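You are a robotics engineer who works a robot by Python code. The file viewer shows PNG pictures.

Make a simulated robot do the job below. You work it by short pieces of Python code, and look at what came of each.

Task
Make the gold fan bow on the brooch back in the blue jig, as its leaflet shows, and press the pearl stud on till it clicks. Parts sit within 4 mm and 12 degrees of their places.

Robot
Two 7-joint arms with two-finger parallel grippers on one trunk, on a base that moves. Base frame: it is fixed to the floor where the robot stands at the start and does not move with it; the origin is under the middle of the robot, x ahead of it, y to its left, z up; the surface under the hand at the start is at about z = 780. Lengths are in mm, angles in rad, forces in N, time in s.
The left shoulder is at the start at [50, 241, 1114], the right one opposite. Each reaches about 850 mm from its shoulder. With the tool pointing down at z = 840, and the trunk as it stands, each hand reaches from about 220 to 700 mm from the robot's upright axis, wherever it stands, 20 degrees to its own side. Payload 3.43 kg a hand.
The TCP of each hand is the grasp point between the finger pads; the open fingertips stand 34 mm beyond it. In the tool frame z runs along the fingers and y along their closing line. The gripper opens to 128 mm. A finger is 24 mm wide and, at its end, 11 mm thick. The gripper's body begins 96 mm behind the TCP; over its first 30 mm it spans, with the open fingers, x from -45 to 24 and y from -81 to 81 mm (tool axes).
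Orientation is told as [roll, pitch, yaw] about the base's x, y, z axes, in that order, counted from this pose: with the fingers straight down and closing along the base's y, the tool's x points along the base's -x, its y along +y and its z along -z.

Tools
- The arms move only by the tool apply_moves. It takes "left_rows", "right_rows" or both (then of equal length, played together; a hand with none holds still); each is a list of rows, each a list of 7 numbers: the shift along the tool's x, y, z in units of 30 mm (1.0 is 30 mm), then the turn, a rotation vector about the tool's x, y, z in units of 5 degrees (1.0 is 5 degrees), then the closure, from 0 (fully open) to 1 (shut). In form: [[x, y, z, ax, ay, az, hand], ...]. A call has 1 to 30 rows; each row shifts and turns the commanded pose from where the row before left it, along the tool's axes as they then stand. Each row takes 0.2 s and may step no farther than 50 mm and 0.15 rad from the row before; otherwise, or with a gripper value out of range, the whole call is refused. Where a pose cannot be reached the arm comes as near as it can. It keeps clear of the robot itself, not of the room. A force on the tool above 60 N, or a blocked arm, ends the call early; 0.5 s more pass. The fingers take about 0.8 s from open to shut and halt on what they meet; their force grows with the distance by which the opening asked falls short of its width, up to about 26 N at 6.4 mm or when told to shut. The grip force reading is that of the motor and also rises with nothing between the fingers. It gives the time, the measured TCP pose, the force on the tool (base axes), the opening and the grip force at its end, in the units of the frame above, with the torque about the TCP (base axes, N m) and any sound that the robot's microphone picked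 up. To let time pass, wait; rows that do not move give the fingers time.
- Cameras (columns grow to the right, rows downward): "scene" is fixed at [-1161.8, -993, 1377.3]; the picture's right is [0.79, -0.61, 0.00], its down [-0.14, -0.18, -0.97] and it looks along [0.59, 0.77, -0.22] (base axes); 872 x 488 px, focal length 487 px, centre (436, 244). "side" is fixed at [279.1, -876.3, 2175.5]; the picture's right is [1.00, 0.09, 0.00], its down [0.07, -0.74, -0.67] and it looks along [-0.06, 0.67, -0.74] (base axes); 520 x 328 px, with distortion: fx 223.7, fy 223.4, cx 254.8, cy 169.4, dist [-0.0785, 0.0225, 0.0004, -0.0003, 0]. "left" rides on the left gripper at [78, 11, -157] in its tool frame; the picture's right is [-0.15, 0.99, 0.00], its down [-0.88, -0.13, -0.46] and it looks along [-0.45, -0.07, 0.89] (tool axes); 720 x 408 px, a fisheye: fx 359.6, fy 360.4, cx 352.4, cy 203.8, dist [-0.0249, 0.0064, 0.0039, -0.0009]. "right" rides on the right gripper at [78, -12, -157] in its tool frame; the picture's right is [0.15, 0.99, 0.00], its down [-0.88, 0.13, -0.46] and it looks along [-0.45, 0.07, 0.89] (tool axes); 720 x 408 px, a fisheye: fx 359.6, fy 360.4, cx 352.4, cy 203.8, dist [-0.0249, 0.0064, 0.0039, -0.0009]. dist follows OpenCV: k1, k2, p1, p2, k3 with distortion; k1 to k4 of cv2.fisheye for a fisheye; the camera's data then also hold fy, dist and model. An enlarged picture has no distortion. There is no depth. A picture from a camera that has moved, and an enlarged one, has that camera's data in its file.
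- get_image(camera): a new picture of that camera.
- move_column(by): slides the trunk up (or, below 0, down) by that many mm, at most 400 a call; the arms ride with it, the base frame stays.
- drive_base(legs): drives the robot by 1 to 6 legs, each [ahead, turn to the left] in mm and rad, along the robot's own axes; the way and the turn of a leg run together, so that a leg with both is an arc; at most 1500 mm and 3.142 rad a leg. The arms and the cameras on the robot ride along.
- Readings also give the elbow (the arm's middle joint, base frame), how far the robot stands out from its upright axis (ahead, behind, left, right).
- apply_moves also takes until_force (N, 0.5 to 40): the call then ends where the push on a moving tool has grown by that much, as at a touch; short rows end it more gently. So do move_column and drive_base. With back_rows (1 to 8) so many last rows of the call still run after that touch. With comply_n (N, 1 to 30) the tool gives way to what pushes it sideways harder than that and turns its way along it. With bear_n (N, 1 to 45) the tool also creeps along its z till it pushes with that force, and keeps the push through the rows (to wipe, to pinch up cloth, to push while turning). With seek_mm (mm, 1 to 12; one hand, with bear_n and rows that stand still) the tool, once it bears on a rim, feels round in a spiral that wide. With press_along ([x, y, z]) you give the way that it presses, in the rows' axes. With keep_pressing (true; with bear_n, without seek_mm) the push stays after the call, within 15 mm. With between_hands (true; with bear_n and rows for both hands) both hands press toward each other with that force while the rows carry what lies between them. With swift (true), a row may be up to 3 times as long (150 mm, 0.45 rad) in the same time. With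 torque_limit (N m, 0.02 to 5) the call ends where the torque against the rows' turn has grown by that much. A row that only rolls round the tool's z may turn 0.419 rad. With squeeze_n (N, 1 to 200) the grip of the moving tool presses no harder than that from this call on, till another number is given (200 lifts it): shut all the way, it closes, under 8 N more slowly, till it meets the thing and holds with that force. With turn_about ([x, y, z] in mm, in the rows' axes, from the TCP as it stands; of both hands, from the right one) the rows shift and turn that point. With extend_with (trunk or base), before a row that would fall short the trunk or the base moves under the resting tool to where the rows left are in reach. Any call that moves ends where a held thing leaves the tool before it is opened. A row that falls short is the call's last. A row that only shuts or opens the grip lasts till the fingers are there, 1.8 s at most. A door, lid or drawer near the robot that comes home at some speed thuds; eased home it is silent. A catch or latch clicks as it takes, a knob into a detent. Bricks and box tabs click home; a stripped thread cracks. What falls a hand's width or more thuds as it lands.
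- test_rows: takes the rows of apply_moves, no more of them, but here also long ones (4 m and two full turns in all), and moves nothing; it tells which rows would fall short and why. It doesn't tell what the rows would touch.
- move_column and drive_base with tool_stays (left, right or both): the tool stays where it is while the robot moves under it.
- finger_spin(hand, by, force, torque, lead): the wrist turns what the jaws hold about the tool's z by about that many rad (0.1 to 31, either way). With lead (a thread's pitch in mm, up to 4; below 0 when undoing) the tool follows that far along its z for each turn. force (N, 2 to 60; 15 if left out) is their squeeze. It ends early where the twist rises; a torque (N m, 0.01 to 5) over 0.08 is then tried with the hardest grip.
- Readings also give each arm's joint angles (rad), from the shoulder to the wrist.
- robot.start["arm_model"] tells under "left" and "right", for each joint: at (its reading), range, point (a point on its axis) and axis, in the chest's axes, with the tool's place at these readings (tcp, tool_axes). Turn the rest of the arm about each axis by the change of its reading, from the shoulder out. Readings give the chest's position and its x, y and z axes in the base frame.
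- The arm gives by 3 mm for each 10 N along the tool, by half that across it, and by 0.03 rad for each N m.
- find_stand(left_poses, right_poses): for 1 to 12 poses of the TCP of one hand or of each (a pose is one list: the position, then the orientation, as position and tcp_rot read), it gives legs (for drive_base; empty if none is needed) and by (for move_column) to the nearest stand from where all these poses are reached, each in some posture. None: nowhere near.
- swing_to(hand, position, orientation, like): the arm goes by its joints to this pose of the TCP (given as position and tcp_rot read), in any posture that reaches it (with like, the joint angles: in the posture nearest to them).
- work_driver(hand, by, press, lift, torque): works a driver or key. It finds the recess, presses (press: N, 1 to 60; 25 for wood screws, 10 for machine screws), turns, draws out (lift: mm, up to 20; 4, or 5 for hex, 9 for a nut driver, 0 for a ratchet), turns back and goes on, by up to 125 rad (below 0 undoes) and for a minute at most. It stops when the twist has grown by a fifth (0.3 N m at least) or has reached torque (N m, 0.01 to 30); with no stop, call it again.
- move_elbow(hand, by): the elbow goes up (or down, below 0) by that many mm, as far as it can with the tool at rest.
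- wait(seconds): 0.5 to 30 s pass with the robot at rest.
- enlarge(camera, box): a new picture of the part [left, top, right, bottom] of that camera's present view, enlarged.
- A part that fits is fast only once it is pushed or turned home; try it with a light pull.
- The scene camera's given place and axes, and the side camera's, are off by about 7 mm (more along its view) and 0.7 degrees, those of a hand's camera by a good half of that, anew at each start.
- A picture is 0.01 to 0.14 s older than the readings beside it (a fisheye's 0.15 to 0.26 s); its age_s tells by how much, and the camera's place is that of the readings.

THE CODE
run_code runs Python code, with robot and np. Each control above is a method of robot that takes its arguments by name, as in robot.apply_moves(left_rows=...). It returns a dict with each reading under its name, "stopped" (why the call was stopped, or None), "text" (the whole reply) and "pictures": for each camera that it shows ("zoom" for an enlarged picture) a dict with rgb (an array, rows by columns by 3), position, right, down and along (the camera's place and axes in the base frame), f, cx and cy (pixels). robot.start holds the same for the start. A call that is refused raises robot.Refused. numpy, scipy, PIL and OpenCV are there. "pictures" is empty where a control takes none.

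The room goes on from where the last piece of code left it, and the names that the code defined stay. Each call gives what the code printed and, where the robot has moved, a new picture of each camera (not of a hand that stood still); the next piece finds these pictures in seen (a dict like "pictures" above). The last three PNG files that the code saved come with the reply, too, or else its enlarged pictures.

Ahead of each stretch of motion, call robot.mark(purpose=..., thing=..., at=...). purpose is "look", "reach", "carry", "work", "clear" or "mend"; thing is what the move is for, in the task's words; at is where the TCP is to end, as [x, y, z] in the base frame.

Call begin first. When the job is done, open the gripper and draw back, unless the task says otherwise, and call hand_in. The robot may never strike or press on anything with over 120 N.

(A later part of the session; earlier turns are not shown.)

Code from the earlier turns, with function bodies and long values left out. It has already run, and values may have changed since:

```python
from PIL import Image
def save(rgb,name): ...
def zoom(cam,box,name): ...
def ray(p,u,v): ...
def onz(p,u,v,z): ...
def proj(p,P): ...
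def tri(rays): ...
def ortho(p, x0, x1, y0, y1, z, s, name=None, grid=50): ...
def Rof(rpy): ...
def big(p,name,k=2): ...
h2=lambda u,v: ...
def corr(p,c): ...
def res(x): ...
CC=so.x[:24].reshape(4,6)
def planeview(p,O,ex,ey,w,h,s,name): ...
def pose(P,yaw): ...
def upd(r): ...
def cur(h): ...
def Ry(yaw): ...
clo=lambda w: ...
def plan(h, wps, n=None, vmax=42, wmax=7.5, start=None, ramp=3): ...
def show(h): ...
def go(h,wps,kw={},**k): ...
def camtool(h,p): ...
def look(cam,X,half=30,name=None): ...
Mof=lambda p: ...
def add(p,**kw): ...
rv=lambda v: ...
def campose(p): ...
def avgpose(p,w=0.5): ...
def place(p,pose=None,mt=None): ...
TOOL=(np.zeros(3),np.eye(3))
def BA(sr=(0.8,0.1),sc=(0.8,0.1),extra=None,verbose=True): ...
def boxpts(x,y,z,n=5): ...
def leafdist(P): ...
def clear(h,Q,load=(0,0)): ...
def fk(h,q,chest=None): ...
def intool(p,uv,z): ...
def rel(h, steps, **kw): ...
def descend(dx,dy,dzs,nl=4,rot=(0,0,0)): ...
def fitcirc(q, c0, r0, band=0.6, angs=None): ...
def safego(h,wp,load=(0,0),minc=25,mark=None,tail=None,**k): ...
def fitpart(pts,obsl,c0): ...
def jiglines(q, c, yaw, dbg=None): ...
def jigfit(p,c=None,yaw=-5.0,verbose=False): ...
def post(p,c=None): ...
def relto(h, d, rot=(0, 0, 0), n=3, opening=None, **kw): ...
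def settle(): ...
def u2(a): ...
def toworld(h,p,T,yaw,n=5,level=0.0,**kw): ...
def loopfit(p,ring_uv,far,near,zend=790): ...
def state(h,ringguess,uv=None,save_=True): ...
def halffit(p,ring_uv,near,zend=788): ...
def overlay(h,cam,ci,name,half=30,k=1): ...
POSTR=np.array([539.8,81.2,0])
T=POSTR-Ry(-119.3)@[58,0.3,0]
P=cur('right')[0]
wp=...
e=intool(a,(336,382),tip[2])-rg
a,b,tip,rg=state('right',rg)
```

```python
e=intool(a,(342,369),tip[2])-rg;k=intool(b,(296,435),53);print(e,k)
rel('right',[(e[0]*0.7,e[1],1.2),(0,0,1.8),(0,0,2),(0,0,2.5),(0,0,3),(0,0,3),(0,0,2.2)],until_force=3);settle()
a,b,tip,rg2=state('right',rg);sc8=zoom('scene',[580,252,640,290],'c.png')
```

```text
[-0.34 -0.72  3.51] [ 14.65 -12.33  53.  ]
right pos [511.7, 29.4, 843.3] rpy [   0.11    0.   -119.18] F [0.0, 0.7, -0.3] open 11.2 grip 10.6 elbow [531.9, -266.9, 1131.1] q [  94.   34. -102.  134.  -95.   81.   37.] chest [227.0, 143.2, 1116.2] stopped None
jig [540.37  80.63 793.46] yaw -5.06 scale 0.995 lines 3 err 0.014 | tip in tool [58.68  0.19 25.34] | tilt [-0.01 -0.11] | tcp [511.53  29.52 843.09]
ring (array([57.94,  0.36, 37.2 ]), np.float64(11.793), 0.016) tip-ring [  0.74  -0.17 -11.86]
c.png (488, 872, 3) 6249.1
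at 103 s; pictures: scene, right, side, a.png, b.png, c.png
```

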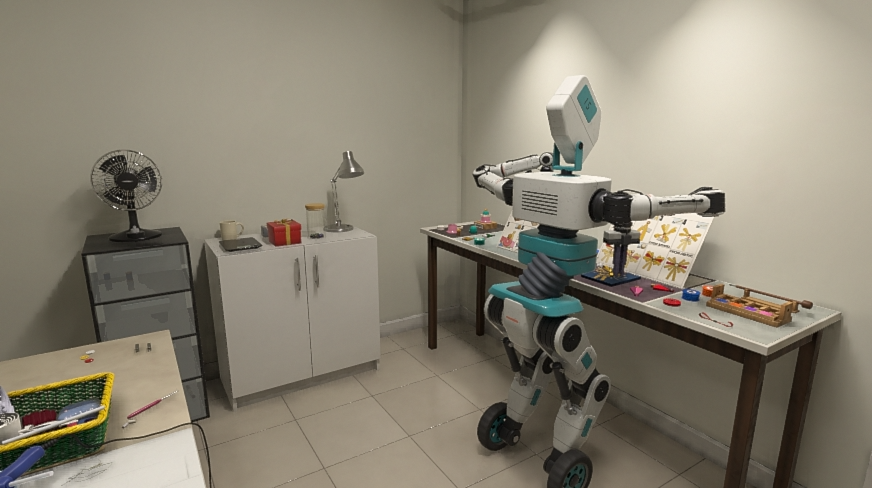

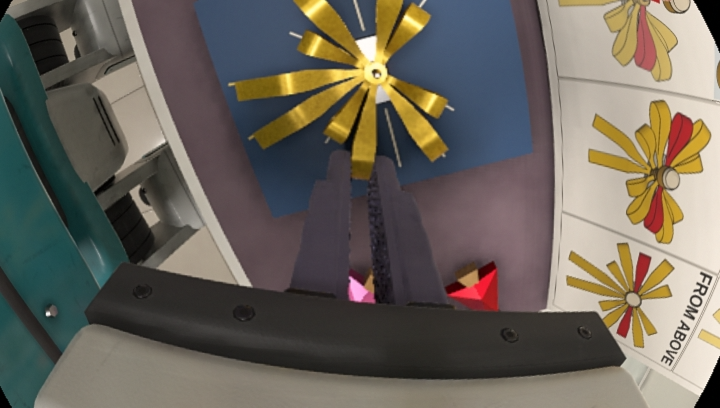

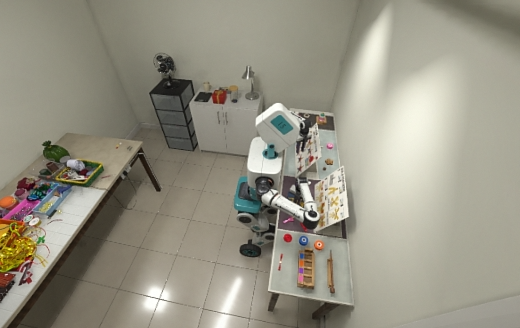

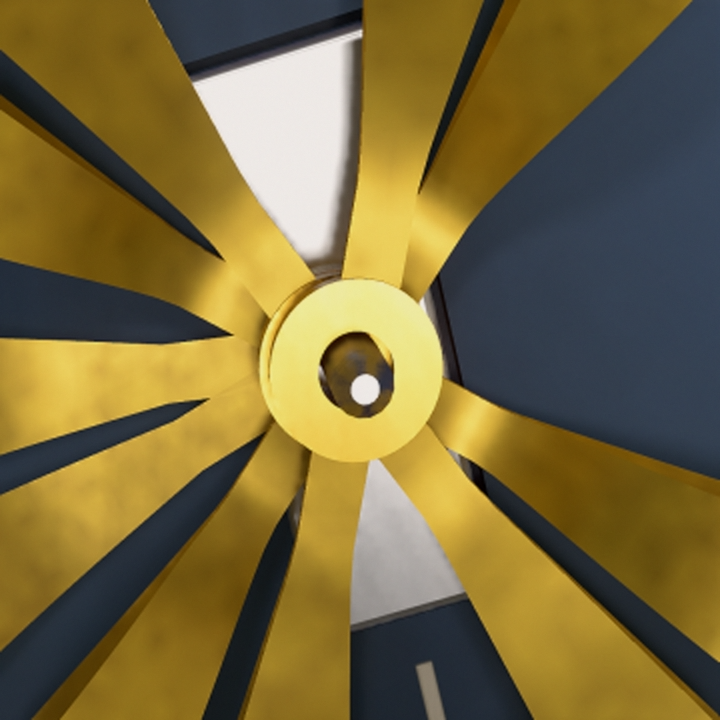

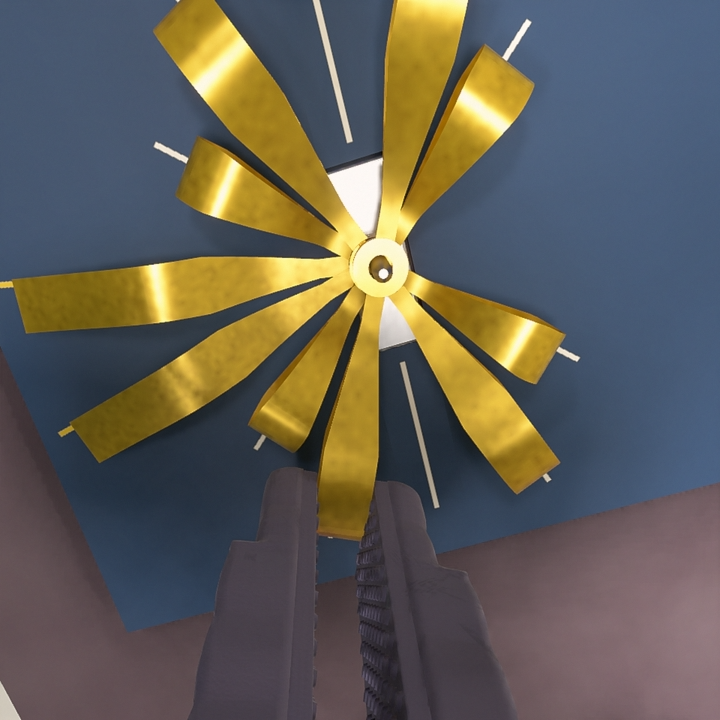

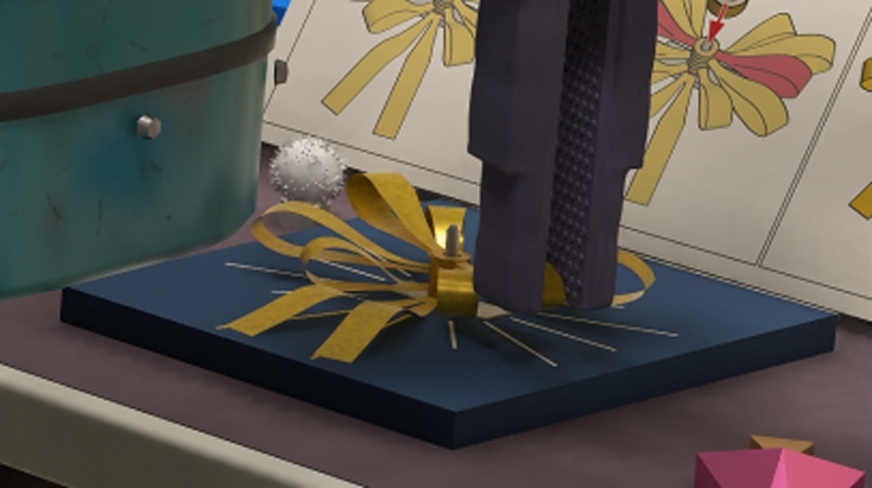

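```python
robot.mark(purpose='clear',thing='second long gold loop',at=[511,28,880])
rel('right',[(0,0,0.5,0,0,0,20),(0,0,0)])
g=np.array([404.8,-381.3,0])+48*u2(-99.3);P=cur('right')[0]+1.0*u2(-119)
wp=[(P[0],P[1],882,-119.2,None),(525,-70,925,-115,None),(490,-290,925,-105,None),(g[0]+8,g[1]+12,900,-99.3,None),(g[0],g[1],875,-99.3,None),(g[0],g[1],850,-99.3,None)]
if safego('right',wp,mark=('reach','red loop',[g[0],g[1],823]),tail=28,vmax=46):
    settle();pA=look('right',(365,115),115,'a.png')
    sc8=zoom('scene',[580,252,640,290],'c.png');sd=robot.enlarge(camera='side',box=[284,186,314,212])['pictures']['zoom'];ortho(corr(sd,CC[3]),440,620,-10,175,800,4,'b.png',0)
```

```text
right pos [511.5, 29.4, 843.3] rpy [   0.11    0.   -119.18] F [0.0, -0.3, -0.2] open 20.4 grip 0.1 elbow [531.9, -266.9, 1131.1] q [  94.   34. -102.  134.  -95.   81.   37.] chest [227.0, 143.2, 1116.2] stopped None
15 [104. 118. 121. 118. 115. 115. 121. 142. 173. 211. 248. 282. 308. 302. 296.] every row is in reach
right pos [397.0, -427.1, 846.6] rpy [ -0.06   0.11 -99.29] F [0.4, -0.5, 0.3] open 20.4 grip 0.0 elbow [102.6, -362.4, 1088.2] q [  99.  125. -100.  117.  -96.   90.  -90.] chest [226.9, 143.2, 1115.9] stopped None
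c.png (488, 872, 3) 6249.1
at 108 s; pictures: scene, right, side, a.png, c.png, b.png
```

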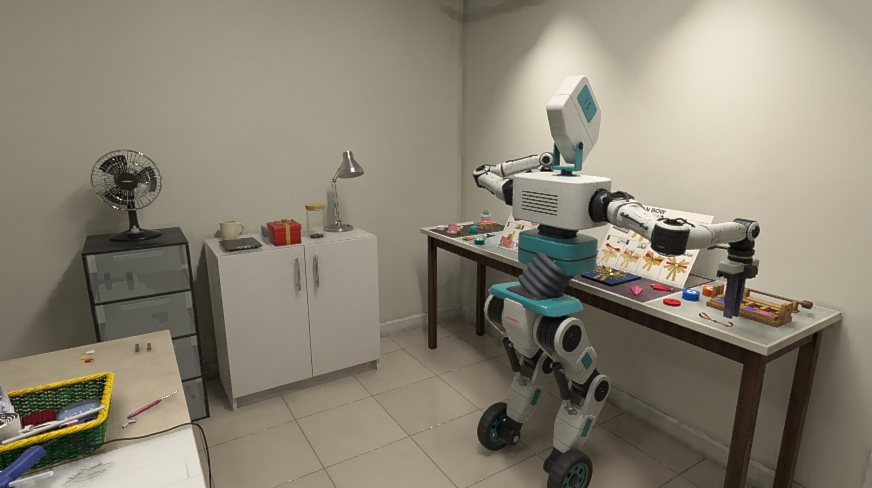

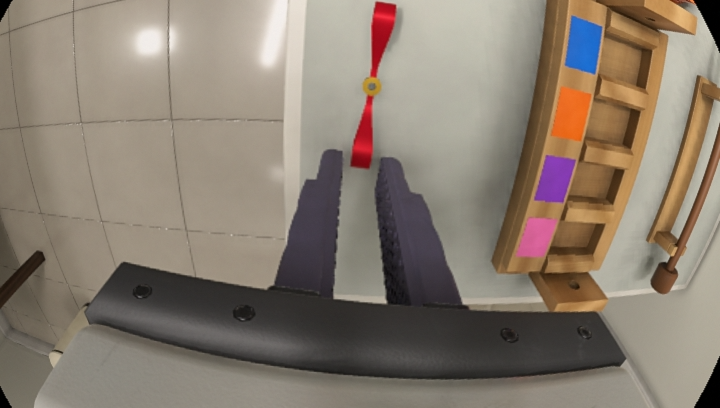

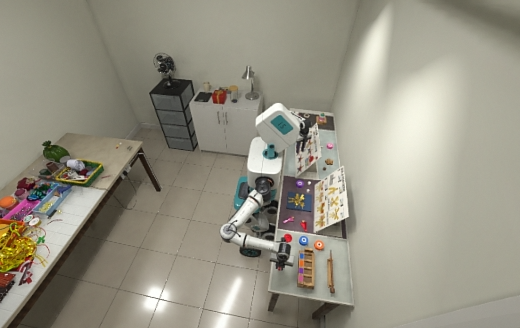

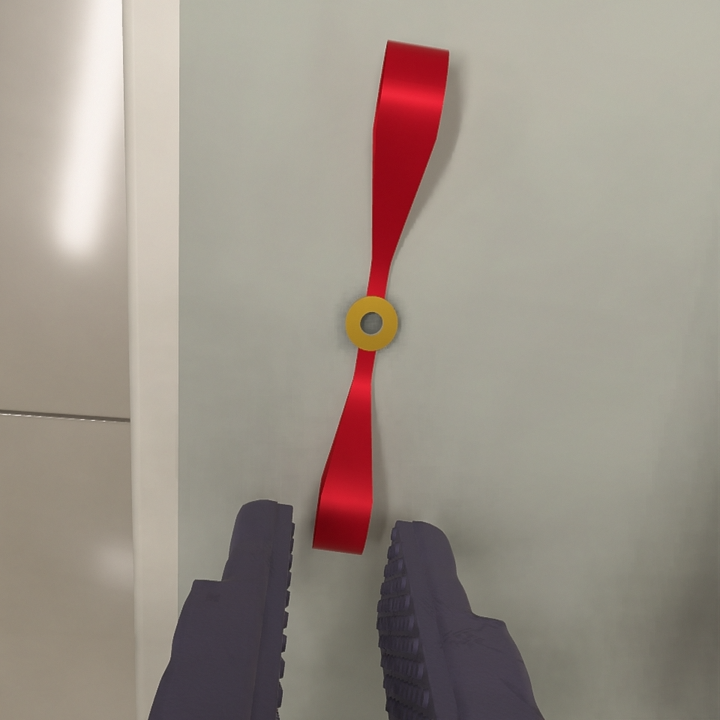

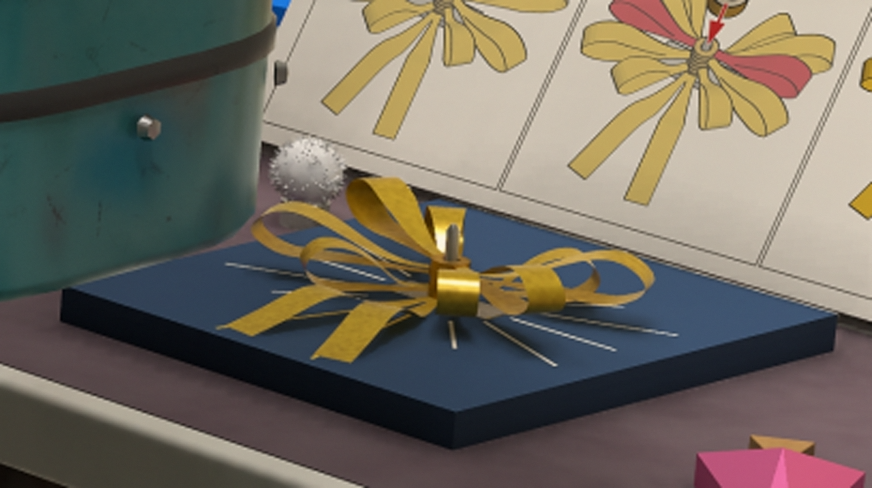

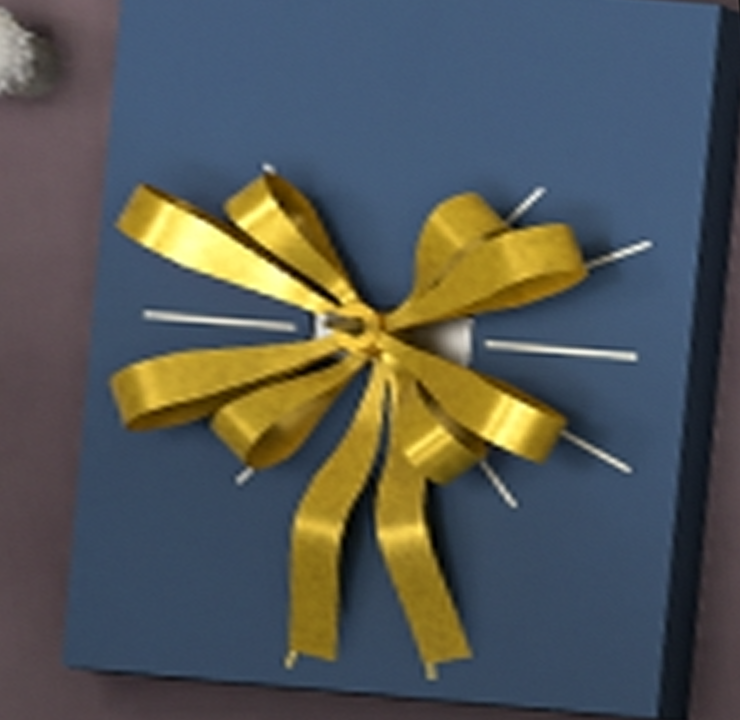

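```python
c,yaw=loopfit(pA,(371.5,323.5),[(388,40),(449,50)],[(312,547),(363,554)],788)
a=look('right',(372,86),32);P,R=avgpose(a);rg=fitcirc(place(a,TOOL),R.T@(c-P),5.9,0.8);zr=(rg[0][2]+157.7)*11.79/rg[1]-157.7;print(rg,zr,P)
g=c+48.5*u2(yaw)
toworld('right',pA,(g[0],g[1],P[2]-(zr-40.0)),yaw,n=5)
rel('right',[(0,0,0,0,0,0,0)],squeeze_n=12)
pB=look('right',(365,115),115,'a.png');a=look('right',(373,88),32,'b.png')
ring=fitcirc(place(a,TOOL),[48.5,0,40],5.9,2.5);print(ring);zoom('scene',[695,300,750,335],'c.png');
```

```text
ring (array([ 405.69, -380.68,  782.4 ]), np.float64(11.691), 0.034) yaw -98.94584840823443 len 105.63060557524804 mid [ 405.92 -380.58  788.  ] ring in tool [46.71  1.16 64.45]
(array([46.65,  1.22, 64.45]), np.float64(11.699), 0.011) 66.17792823726145 [ 396.98 -426.7   846.77]
right pos [398.6, -430.5, 823.5] rpy [  0.06   0.17 -98.84] F [-0.6, 1.3, -0.1] open 20.4 grip 0.0 elbow [108.0, -365.5, 1088.4] q [  98.  124. -105.  116.  -97.   85.  -91.] chest [226.9, 143.2, 1115.9] stopped None
right pos [398.5, -430.6, 823.5] rpy [  0.06   0.17 -98.84] F [-1.2, -0.4, -0.8] open 11.6 grip 11.0 elbow [108.0, -365.5, 1088.4] q [  98.  124. -105.  116.  -97.   85.  -91.] chest [227.0, 143.2, 1115.9] stopped None
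(array([49.18,  0.06, 40.  ]), np.float64(11.795), 0.003)
c.png (488, 872, 3) 6784.8
at 111 s; pictures: scene, right, side, a.png, b.png, c.png
```

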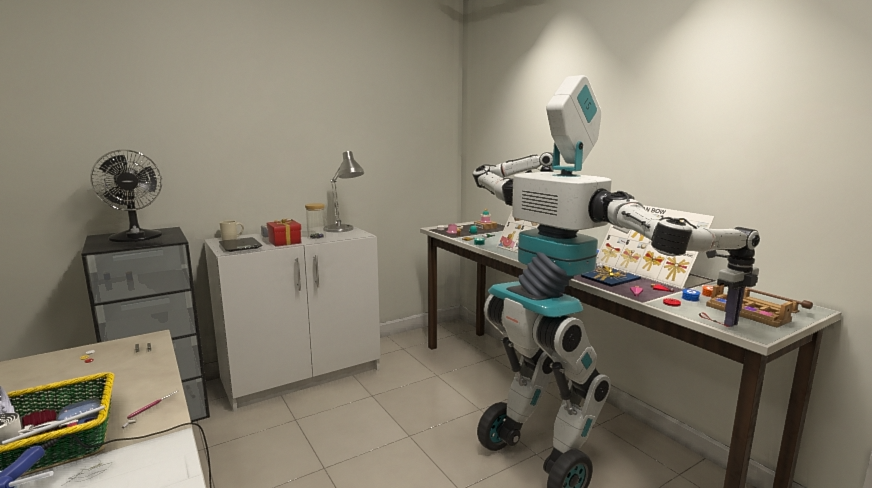

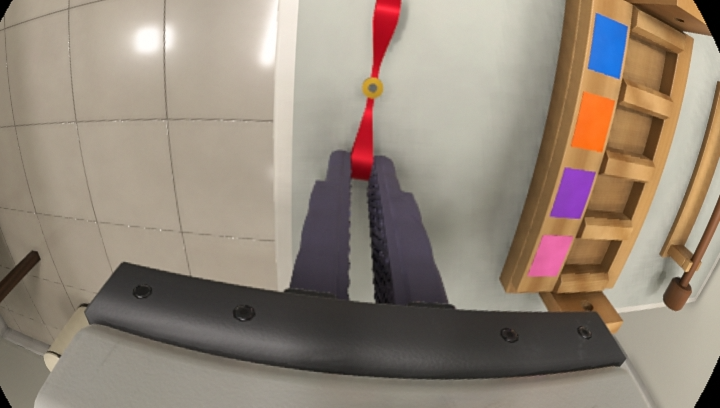

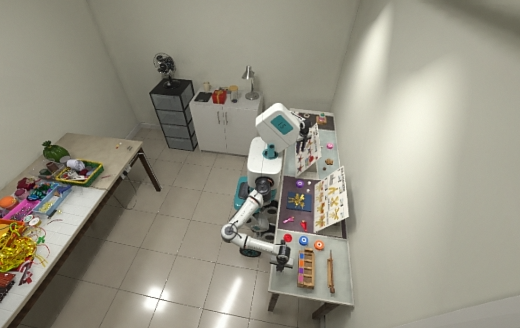

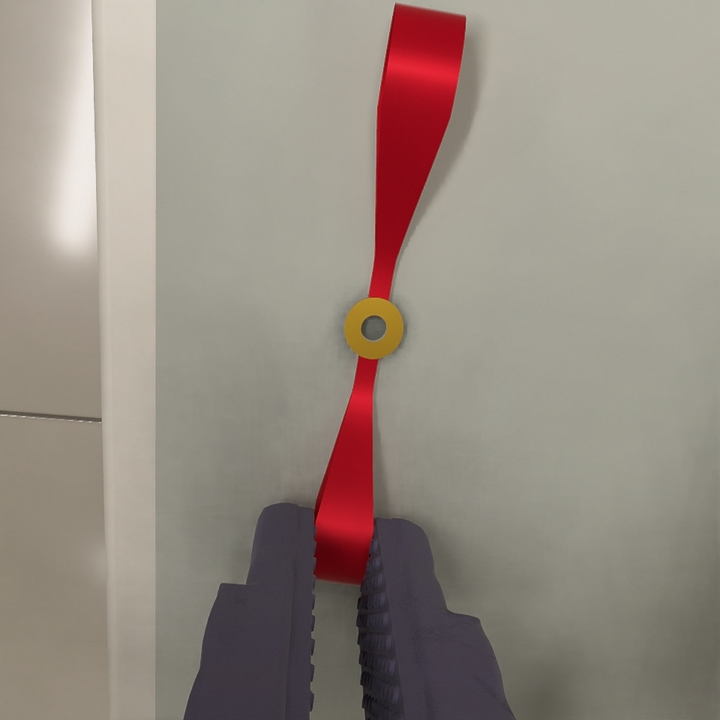

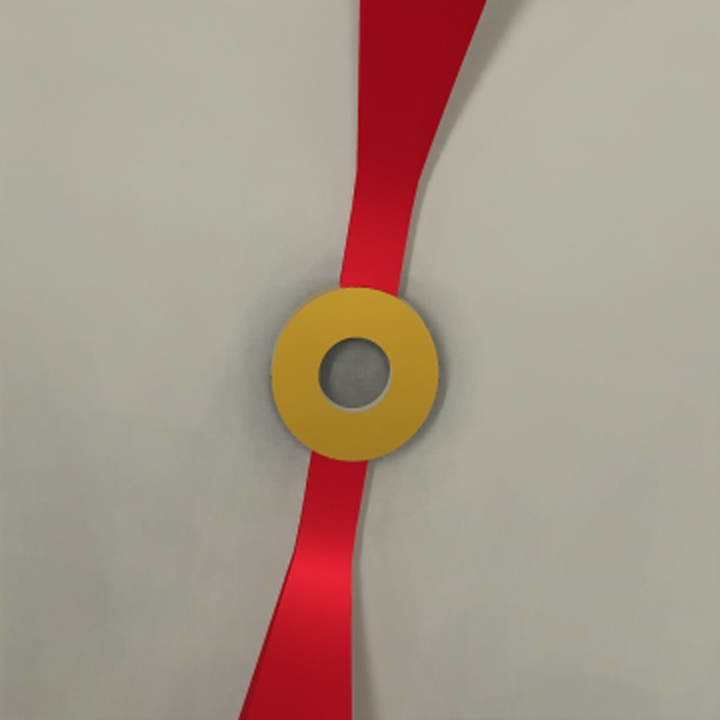

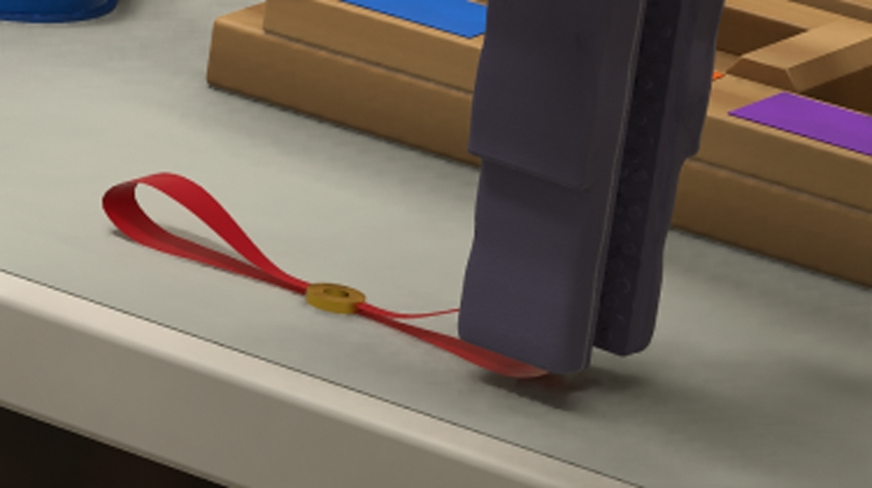

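```python
POSTR=np.array([540.2,81.0,0]);T=POSTR-Ry(-95)@[49.2,0.05,0];print(T);P=cur('right')[0]
wp=[(P[0],P[1],865,-98.8,None),(425,-390,915,-98,None),(495,-270,935,-97,None),(530,-80,935,-95.5,None),(T[0],T[1]-10,918,-95,None),(T[0],T[1],898,-95,None),(T[0],T[1],873,-95,None)]
if safego('right',wp,(0,103),mark=('carry','red loop',[T[0],T[1],853]),tail=22):
    settle();a,b,tip,rg=state('right',[49.2,0.05,40]);sc8=zoom('scene',[580,252,640,290],'c.png')
```

```text
[535.86  31.99   0.  ]
17 [253. 257. 247. 224. 195. 167. 146. 136. 132. 129. 127. 127. 127. 125. 119. 107. 100.] every row is in reach
right pos [537.5, 33.4, 871.6] rpy [ -0.11  -0.06 -95.11] F [0.5, 0.0, -0.3] open 11.5 grip 11.0 elbow [530.2, -269.2, 1121.3] q [ 91.  34. -93. 129. -90.  88.   8.] chest [228.4, 142.7, 1115.6] stopped None
jig [540.59  81.79 794.48] yaw -4.96 scale 0.9999 lines 2 err 0.009 | tip in tool [48.72 -1.18 53.63] | tilt [0.05 0.08] | tcp [537.48  33.19 872.45]
ring (array([49.2 ,  0.06, 40.  ]), np.float64(11.772), 0.006) tip-ring [-0.48 -1.25 13.63]
c.png (488, 872, 3) 6249.1
at 115 s; pictures: scene, right, side, a.png, b.png, c.png
```

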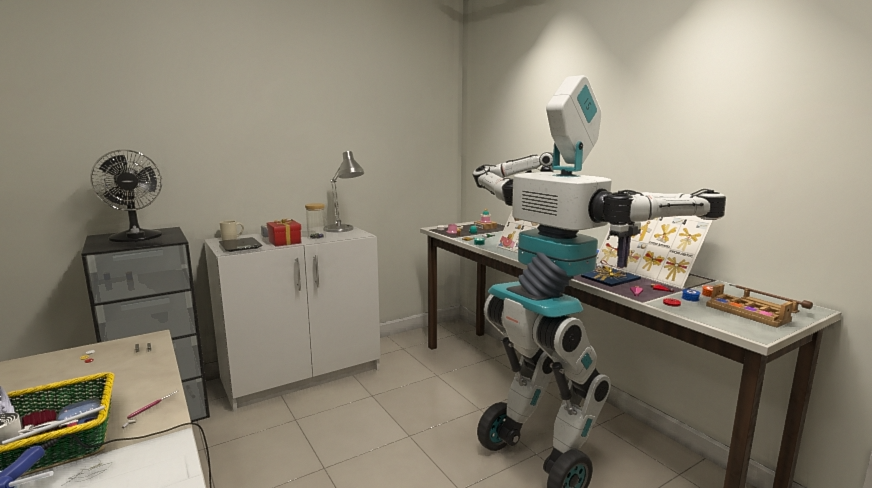

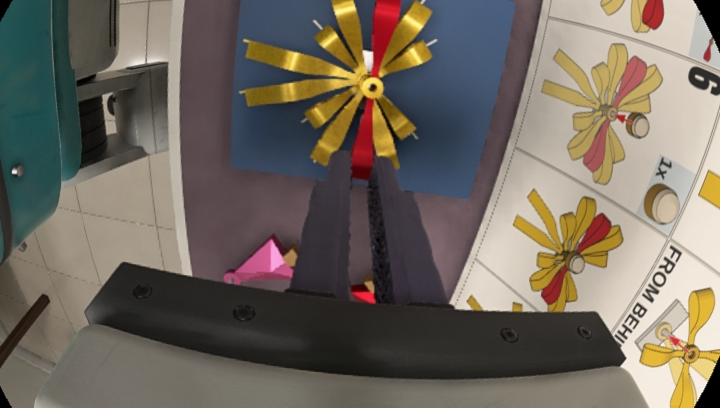

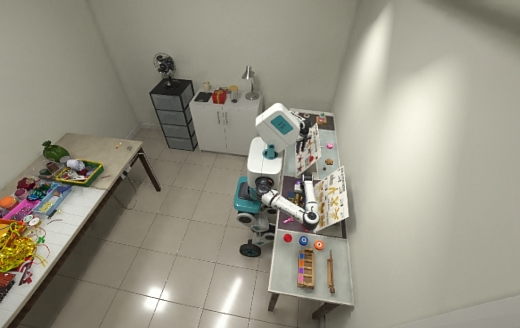

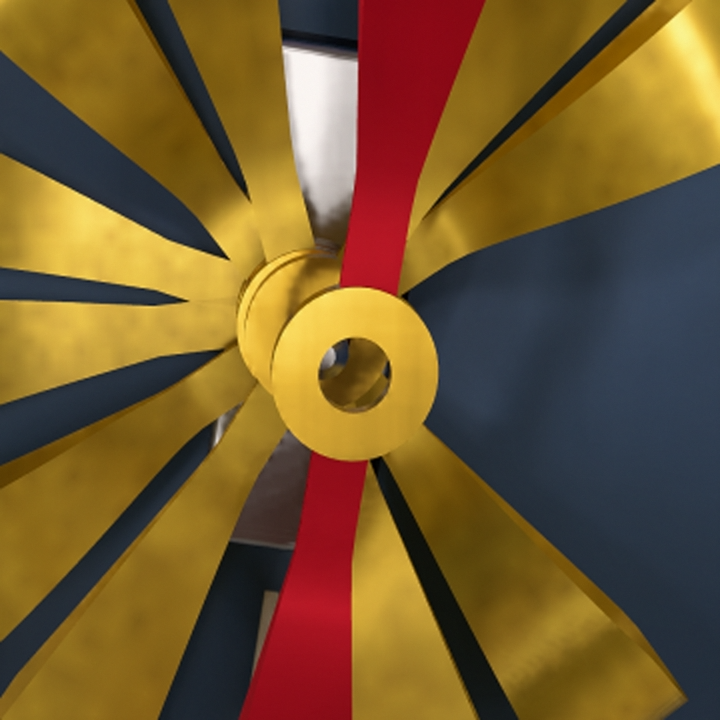

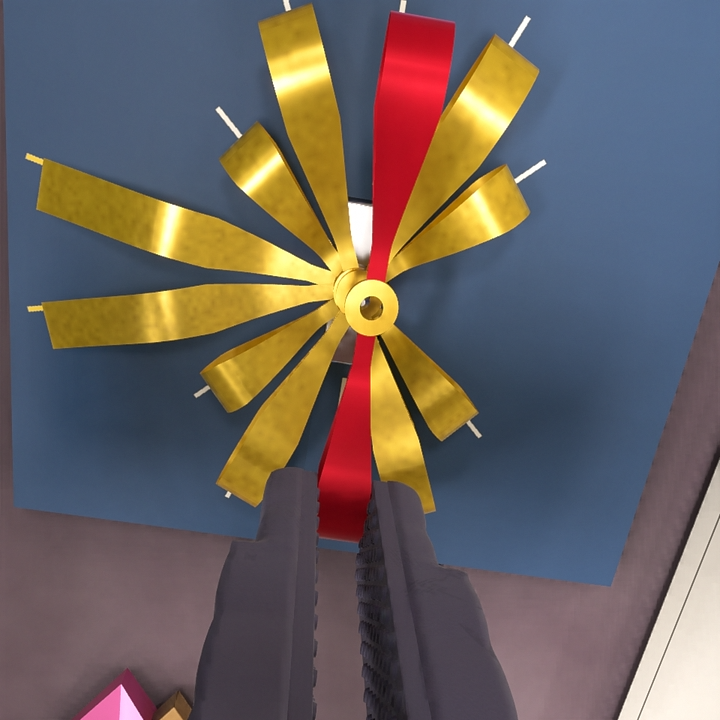

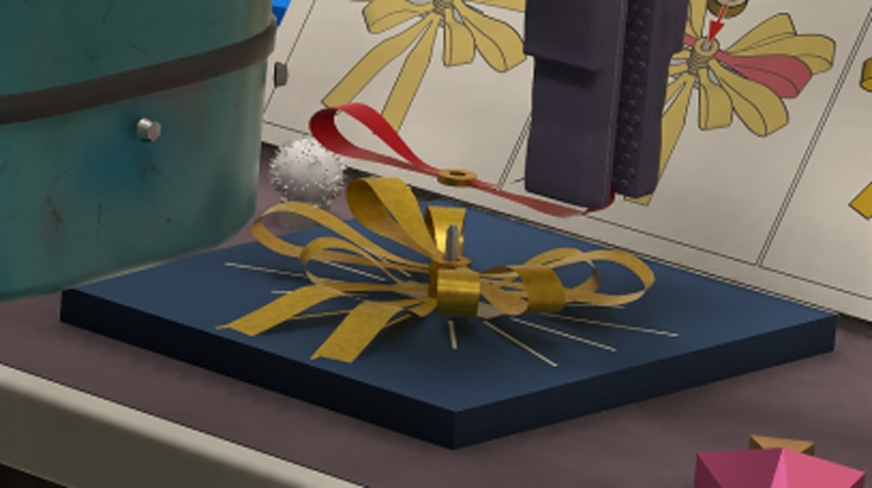

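```python
e=intool(a,(323,355),56.5)-rg;print(e)
relto('right',(e[0]*0.85,e[1]*0.85,12.0),n=4);settle()
a=look('right',(373,88),32,'a.png');rg=fitcirc(place(a,TOOL),rg,5.9,1.0)[0];print(rg);sc8=zoom('scene',[580,252,640,290],'c.png')
Image.fromarray(sc8['rgb'][150:330,380:680]).resize((1200,720),Image.LANCZOS).save('c.png')
```

```text
[-1.27 -1.39 16.5 ]
right pos [536.5, 31.1, 859.7] rpy [ -0.11  -0.06 -95.11] F [-0.1, -0.6, 0.3] open 11.5 grip 11.9 elbow [530.7, -268.1, 1111.6] q [ 90.  35. -94. 129. -93.  87.   8.] chest [228.4, 142.7, 1115.6] stopped None
[49.2   0.05 40.  ]
c.png (488, 872, 3) 6249.1
at 117 s; pictures: scene, right, side, a.png, c.png
```

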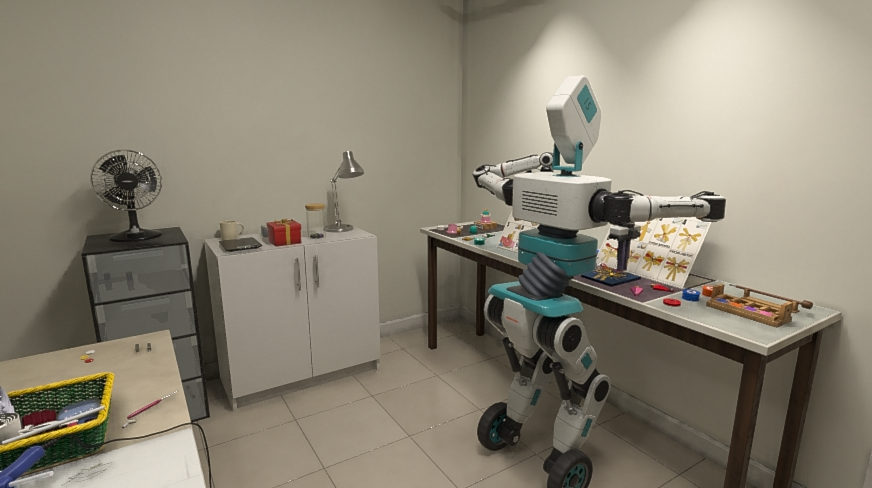

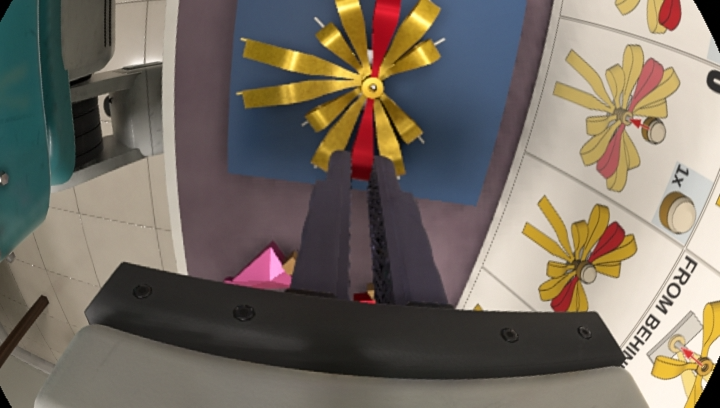

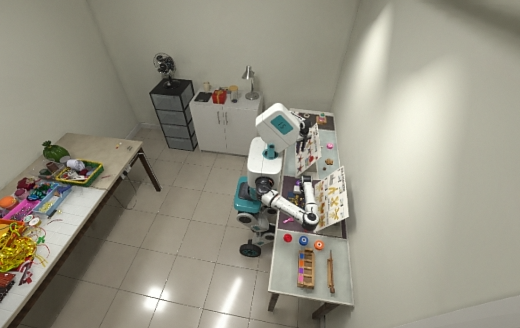

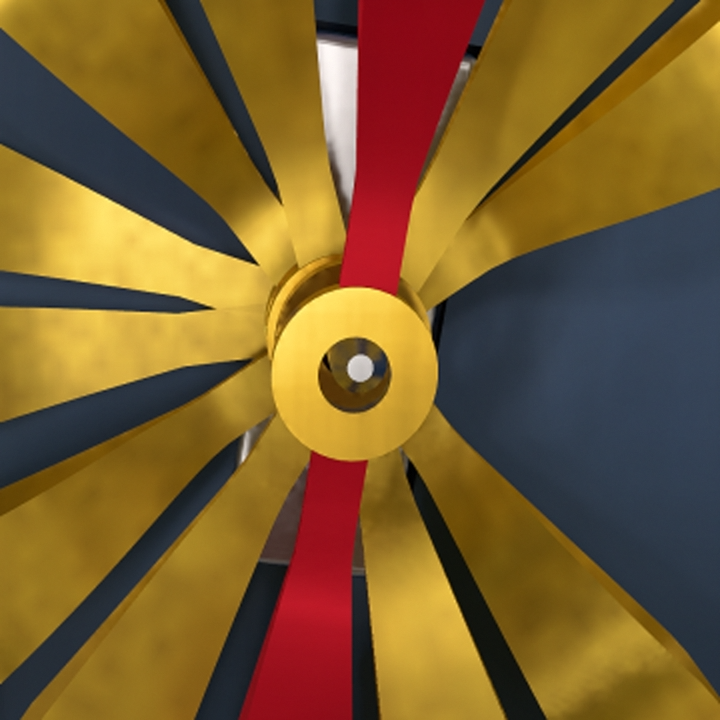

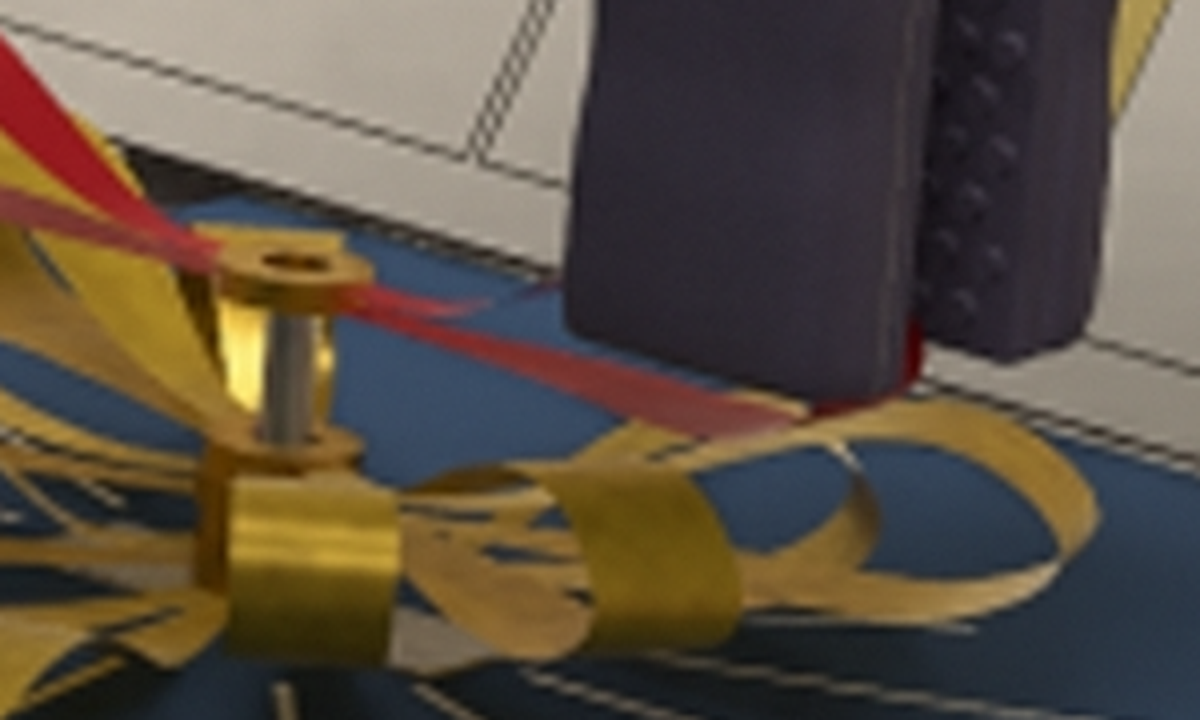

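```python
e=intool(a,(360,368),44)-rg;print(e)
rel('right',[(e[0]*0.7,e[1]*0.7,1.3),(0,0,2),(0,0,2.2),(0,0,2),(0,0,1.5)],until_force=3);settle()
a=look('right',(373,88),32,'a.png');b=look('right',(365,125),125,'b.png');sc8=zoom('scene',[580,252,640,290],'c.png')
Image.fromarray(sc8['rgb'][150:330,380:680]).resize((1200,720),Image.LANCZOS).save('c.png')
```

```text
[-0.04  0.63  4.  ]
right pos [534.7, 31.1, 849.4] rpy [ -0.11   0.06 -95.11] F [0.3, -0.5, 0.2] open 11.5 grip 11.2 elbow [531.1, -267.9, 1107.9] q [ 89.  35. -95. 129. -94.  86.   8.] chest [228.4, 142.7, 1115.7] stopped None
c.png (488, 872, 3) 6249.1
at 119 s; pictures: scene, right, side, a.png, b.png, c.png
```

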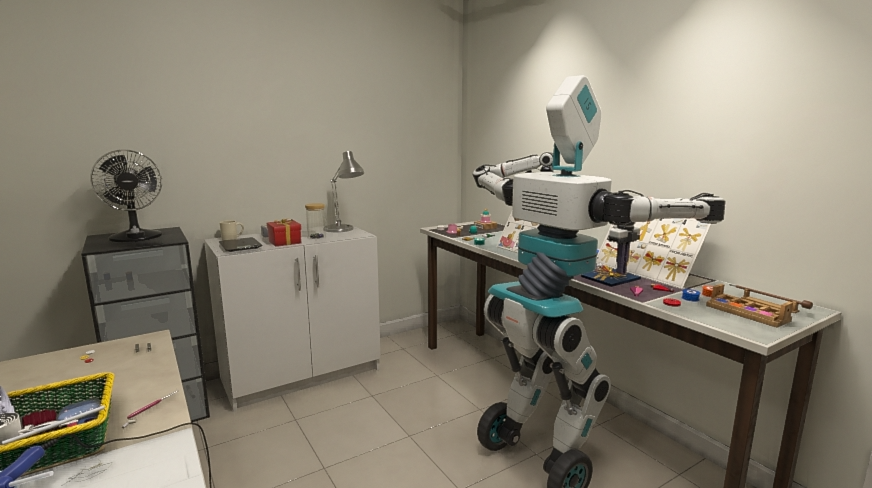

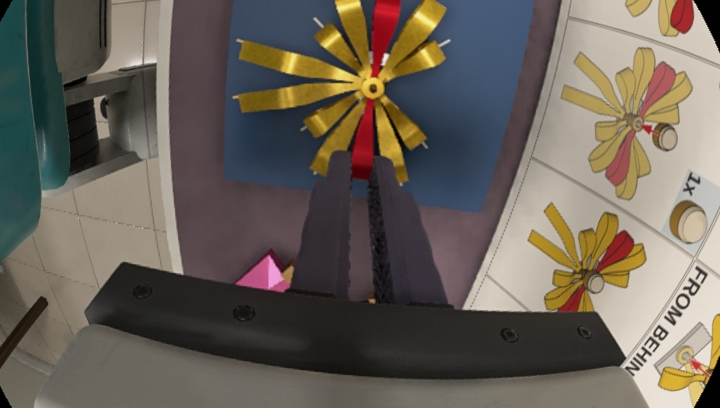

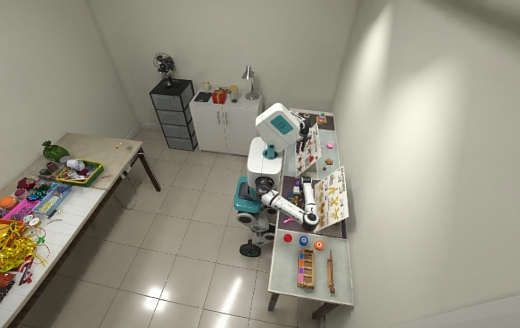

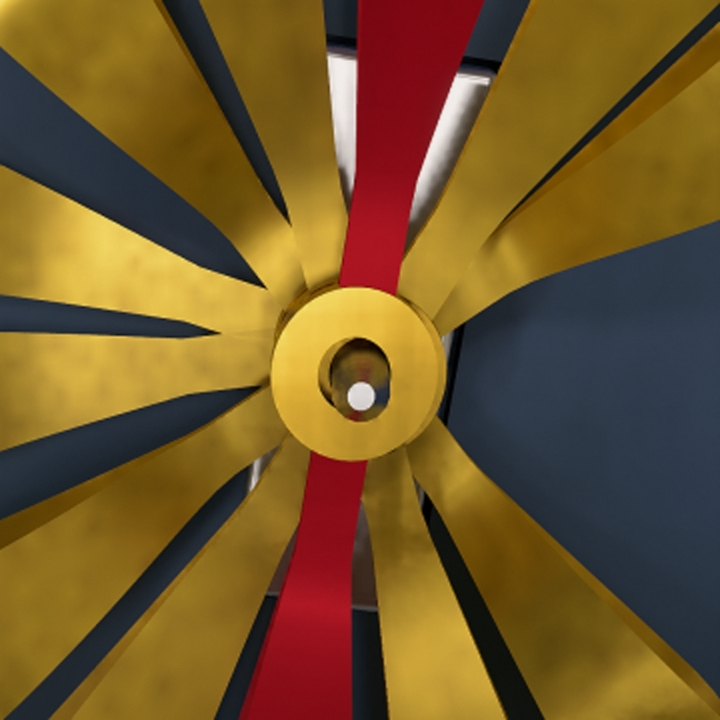

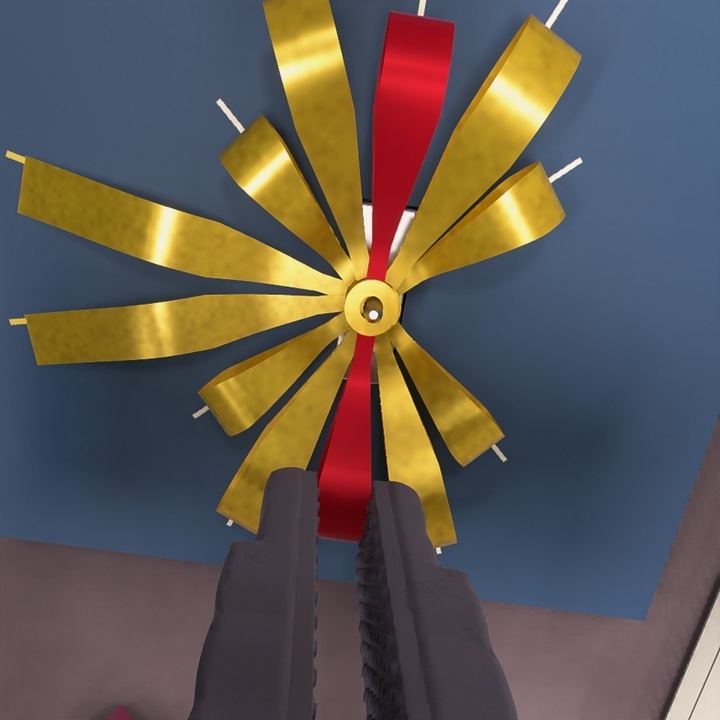

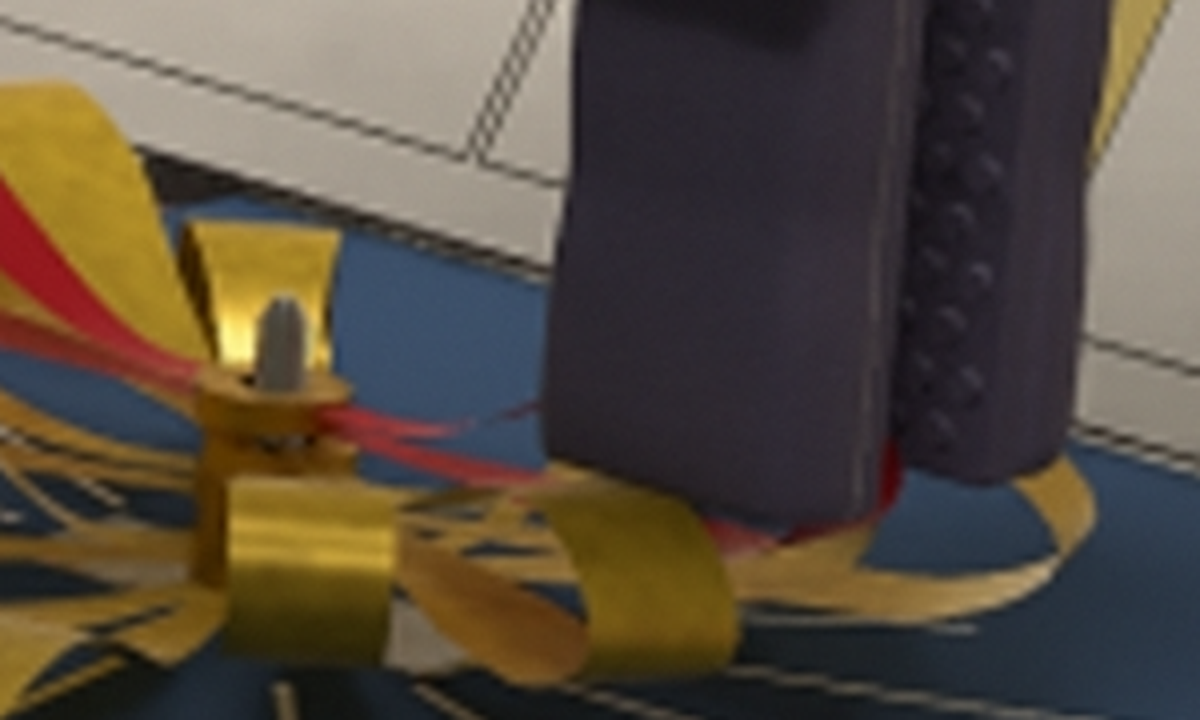

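```python
robot.mark(purpose='clear',thing='red loop',at=[535,31,885])
rel('right',[(0,0.6,-2.3),(0,0,0),(0,0,0,0,0,0,17),(0,0,0),(0,0,-6),(0,0,-12),(0,0,-12),(0,0,-5)]);settle()
a=look('right',(373,72),32,'a.png');bR=look('right',(365,125),125,'b.png');sc8=zoom('scene',[580,252,640,290],'c.png')
```

```text
right pos [536.5, 32.6, 886.0] rpy [  0.     0.06 -95.11] F [0.2, -0.1, 0.3] open 17.2 grip 0.0 elbow [529.8, -266.0, 1130.8] q [ 94.  35. -92. 129. -87.  88.   8.] chest [228.3, 142.7, 1115.4] stopped None
c.png (488, 872, 3) 6249.1
at 121 s; pictures: scene, right, side, a.png, b.png, c.png
```

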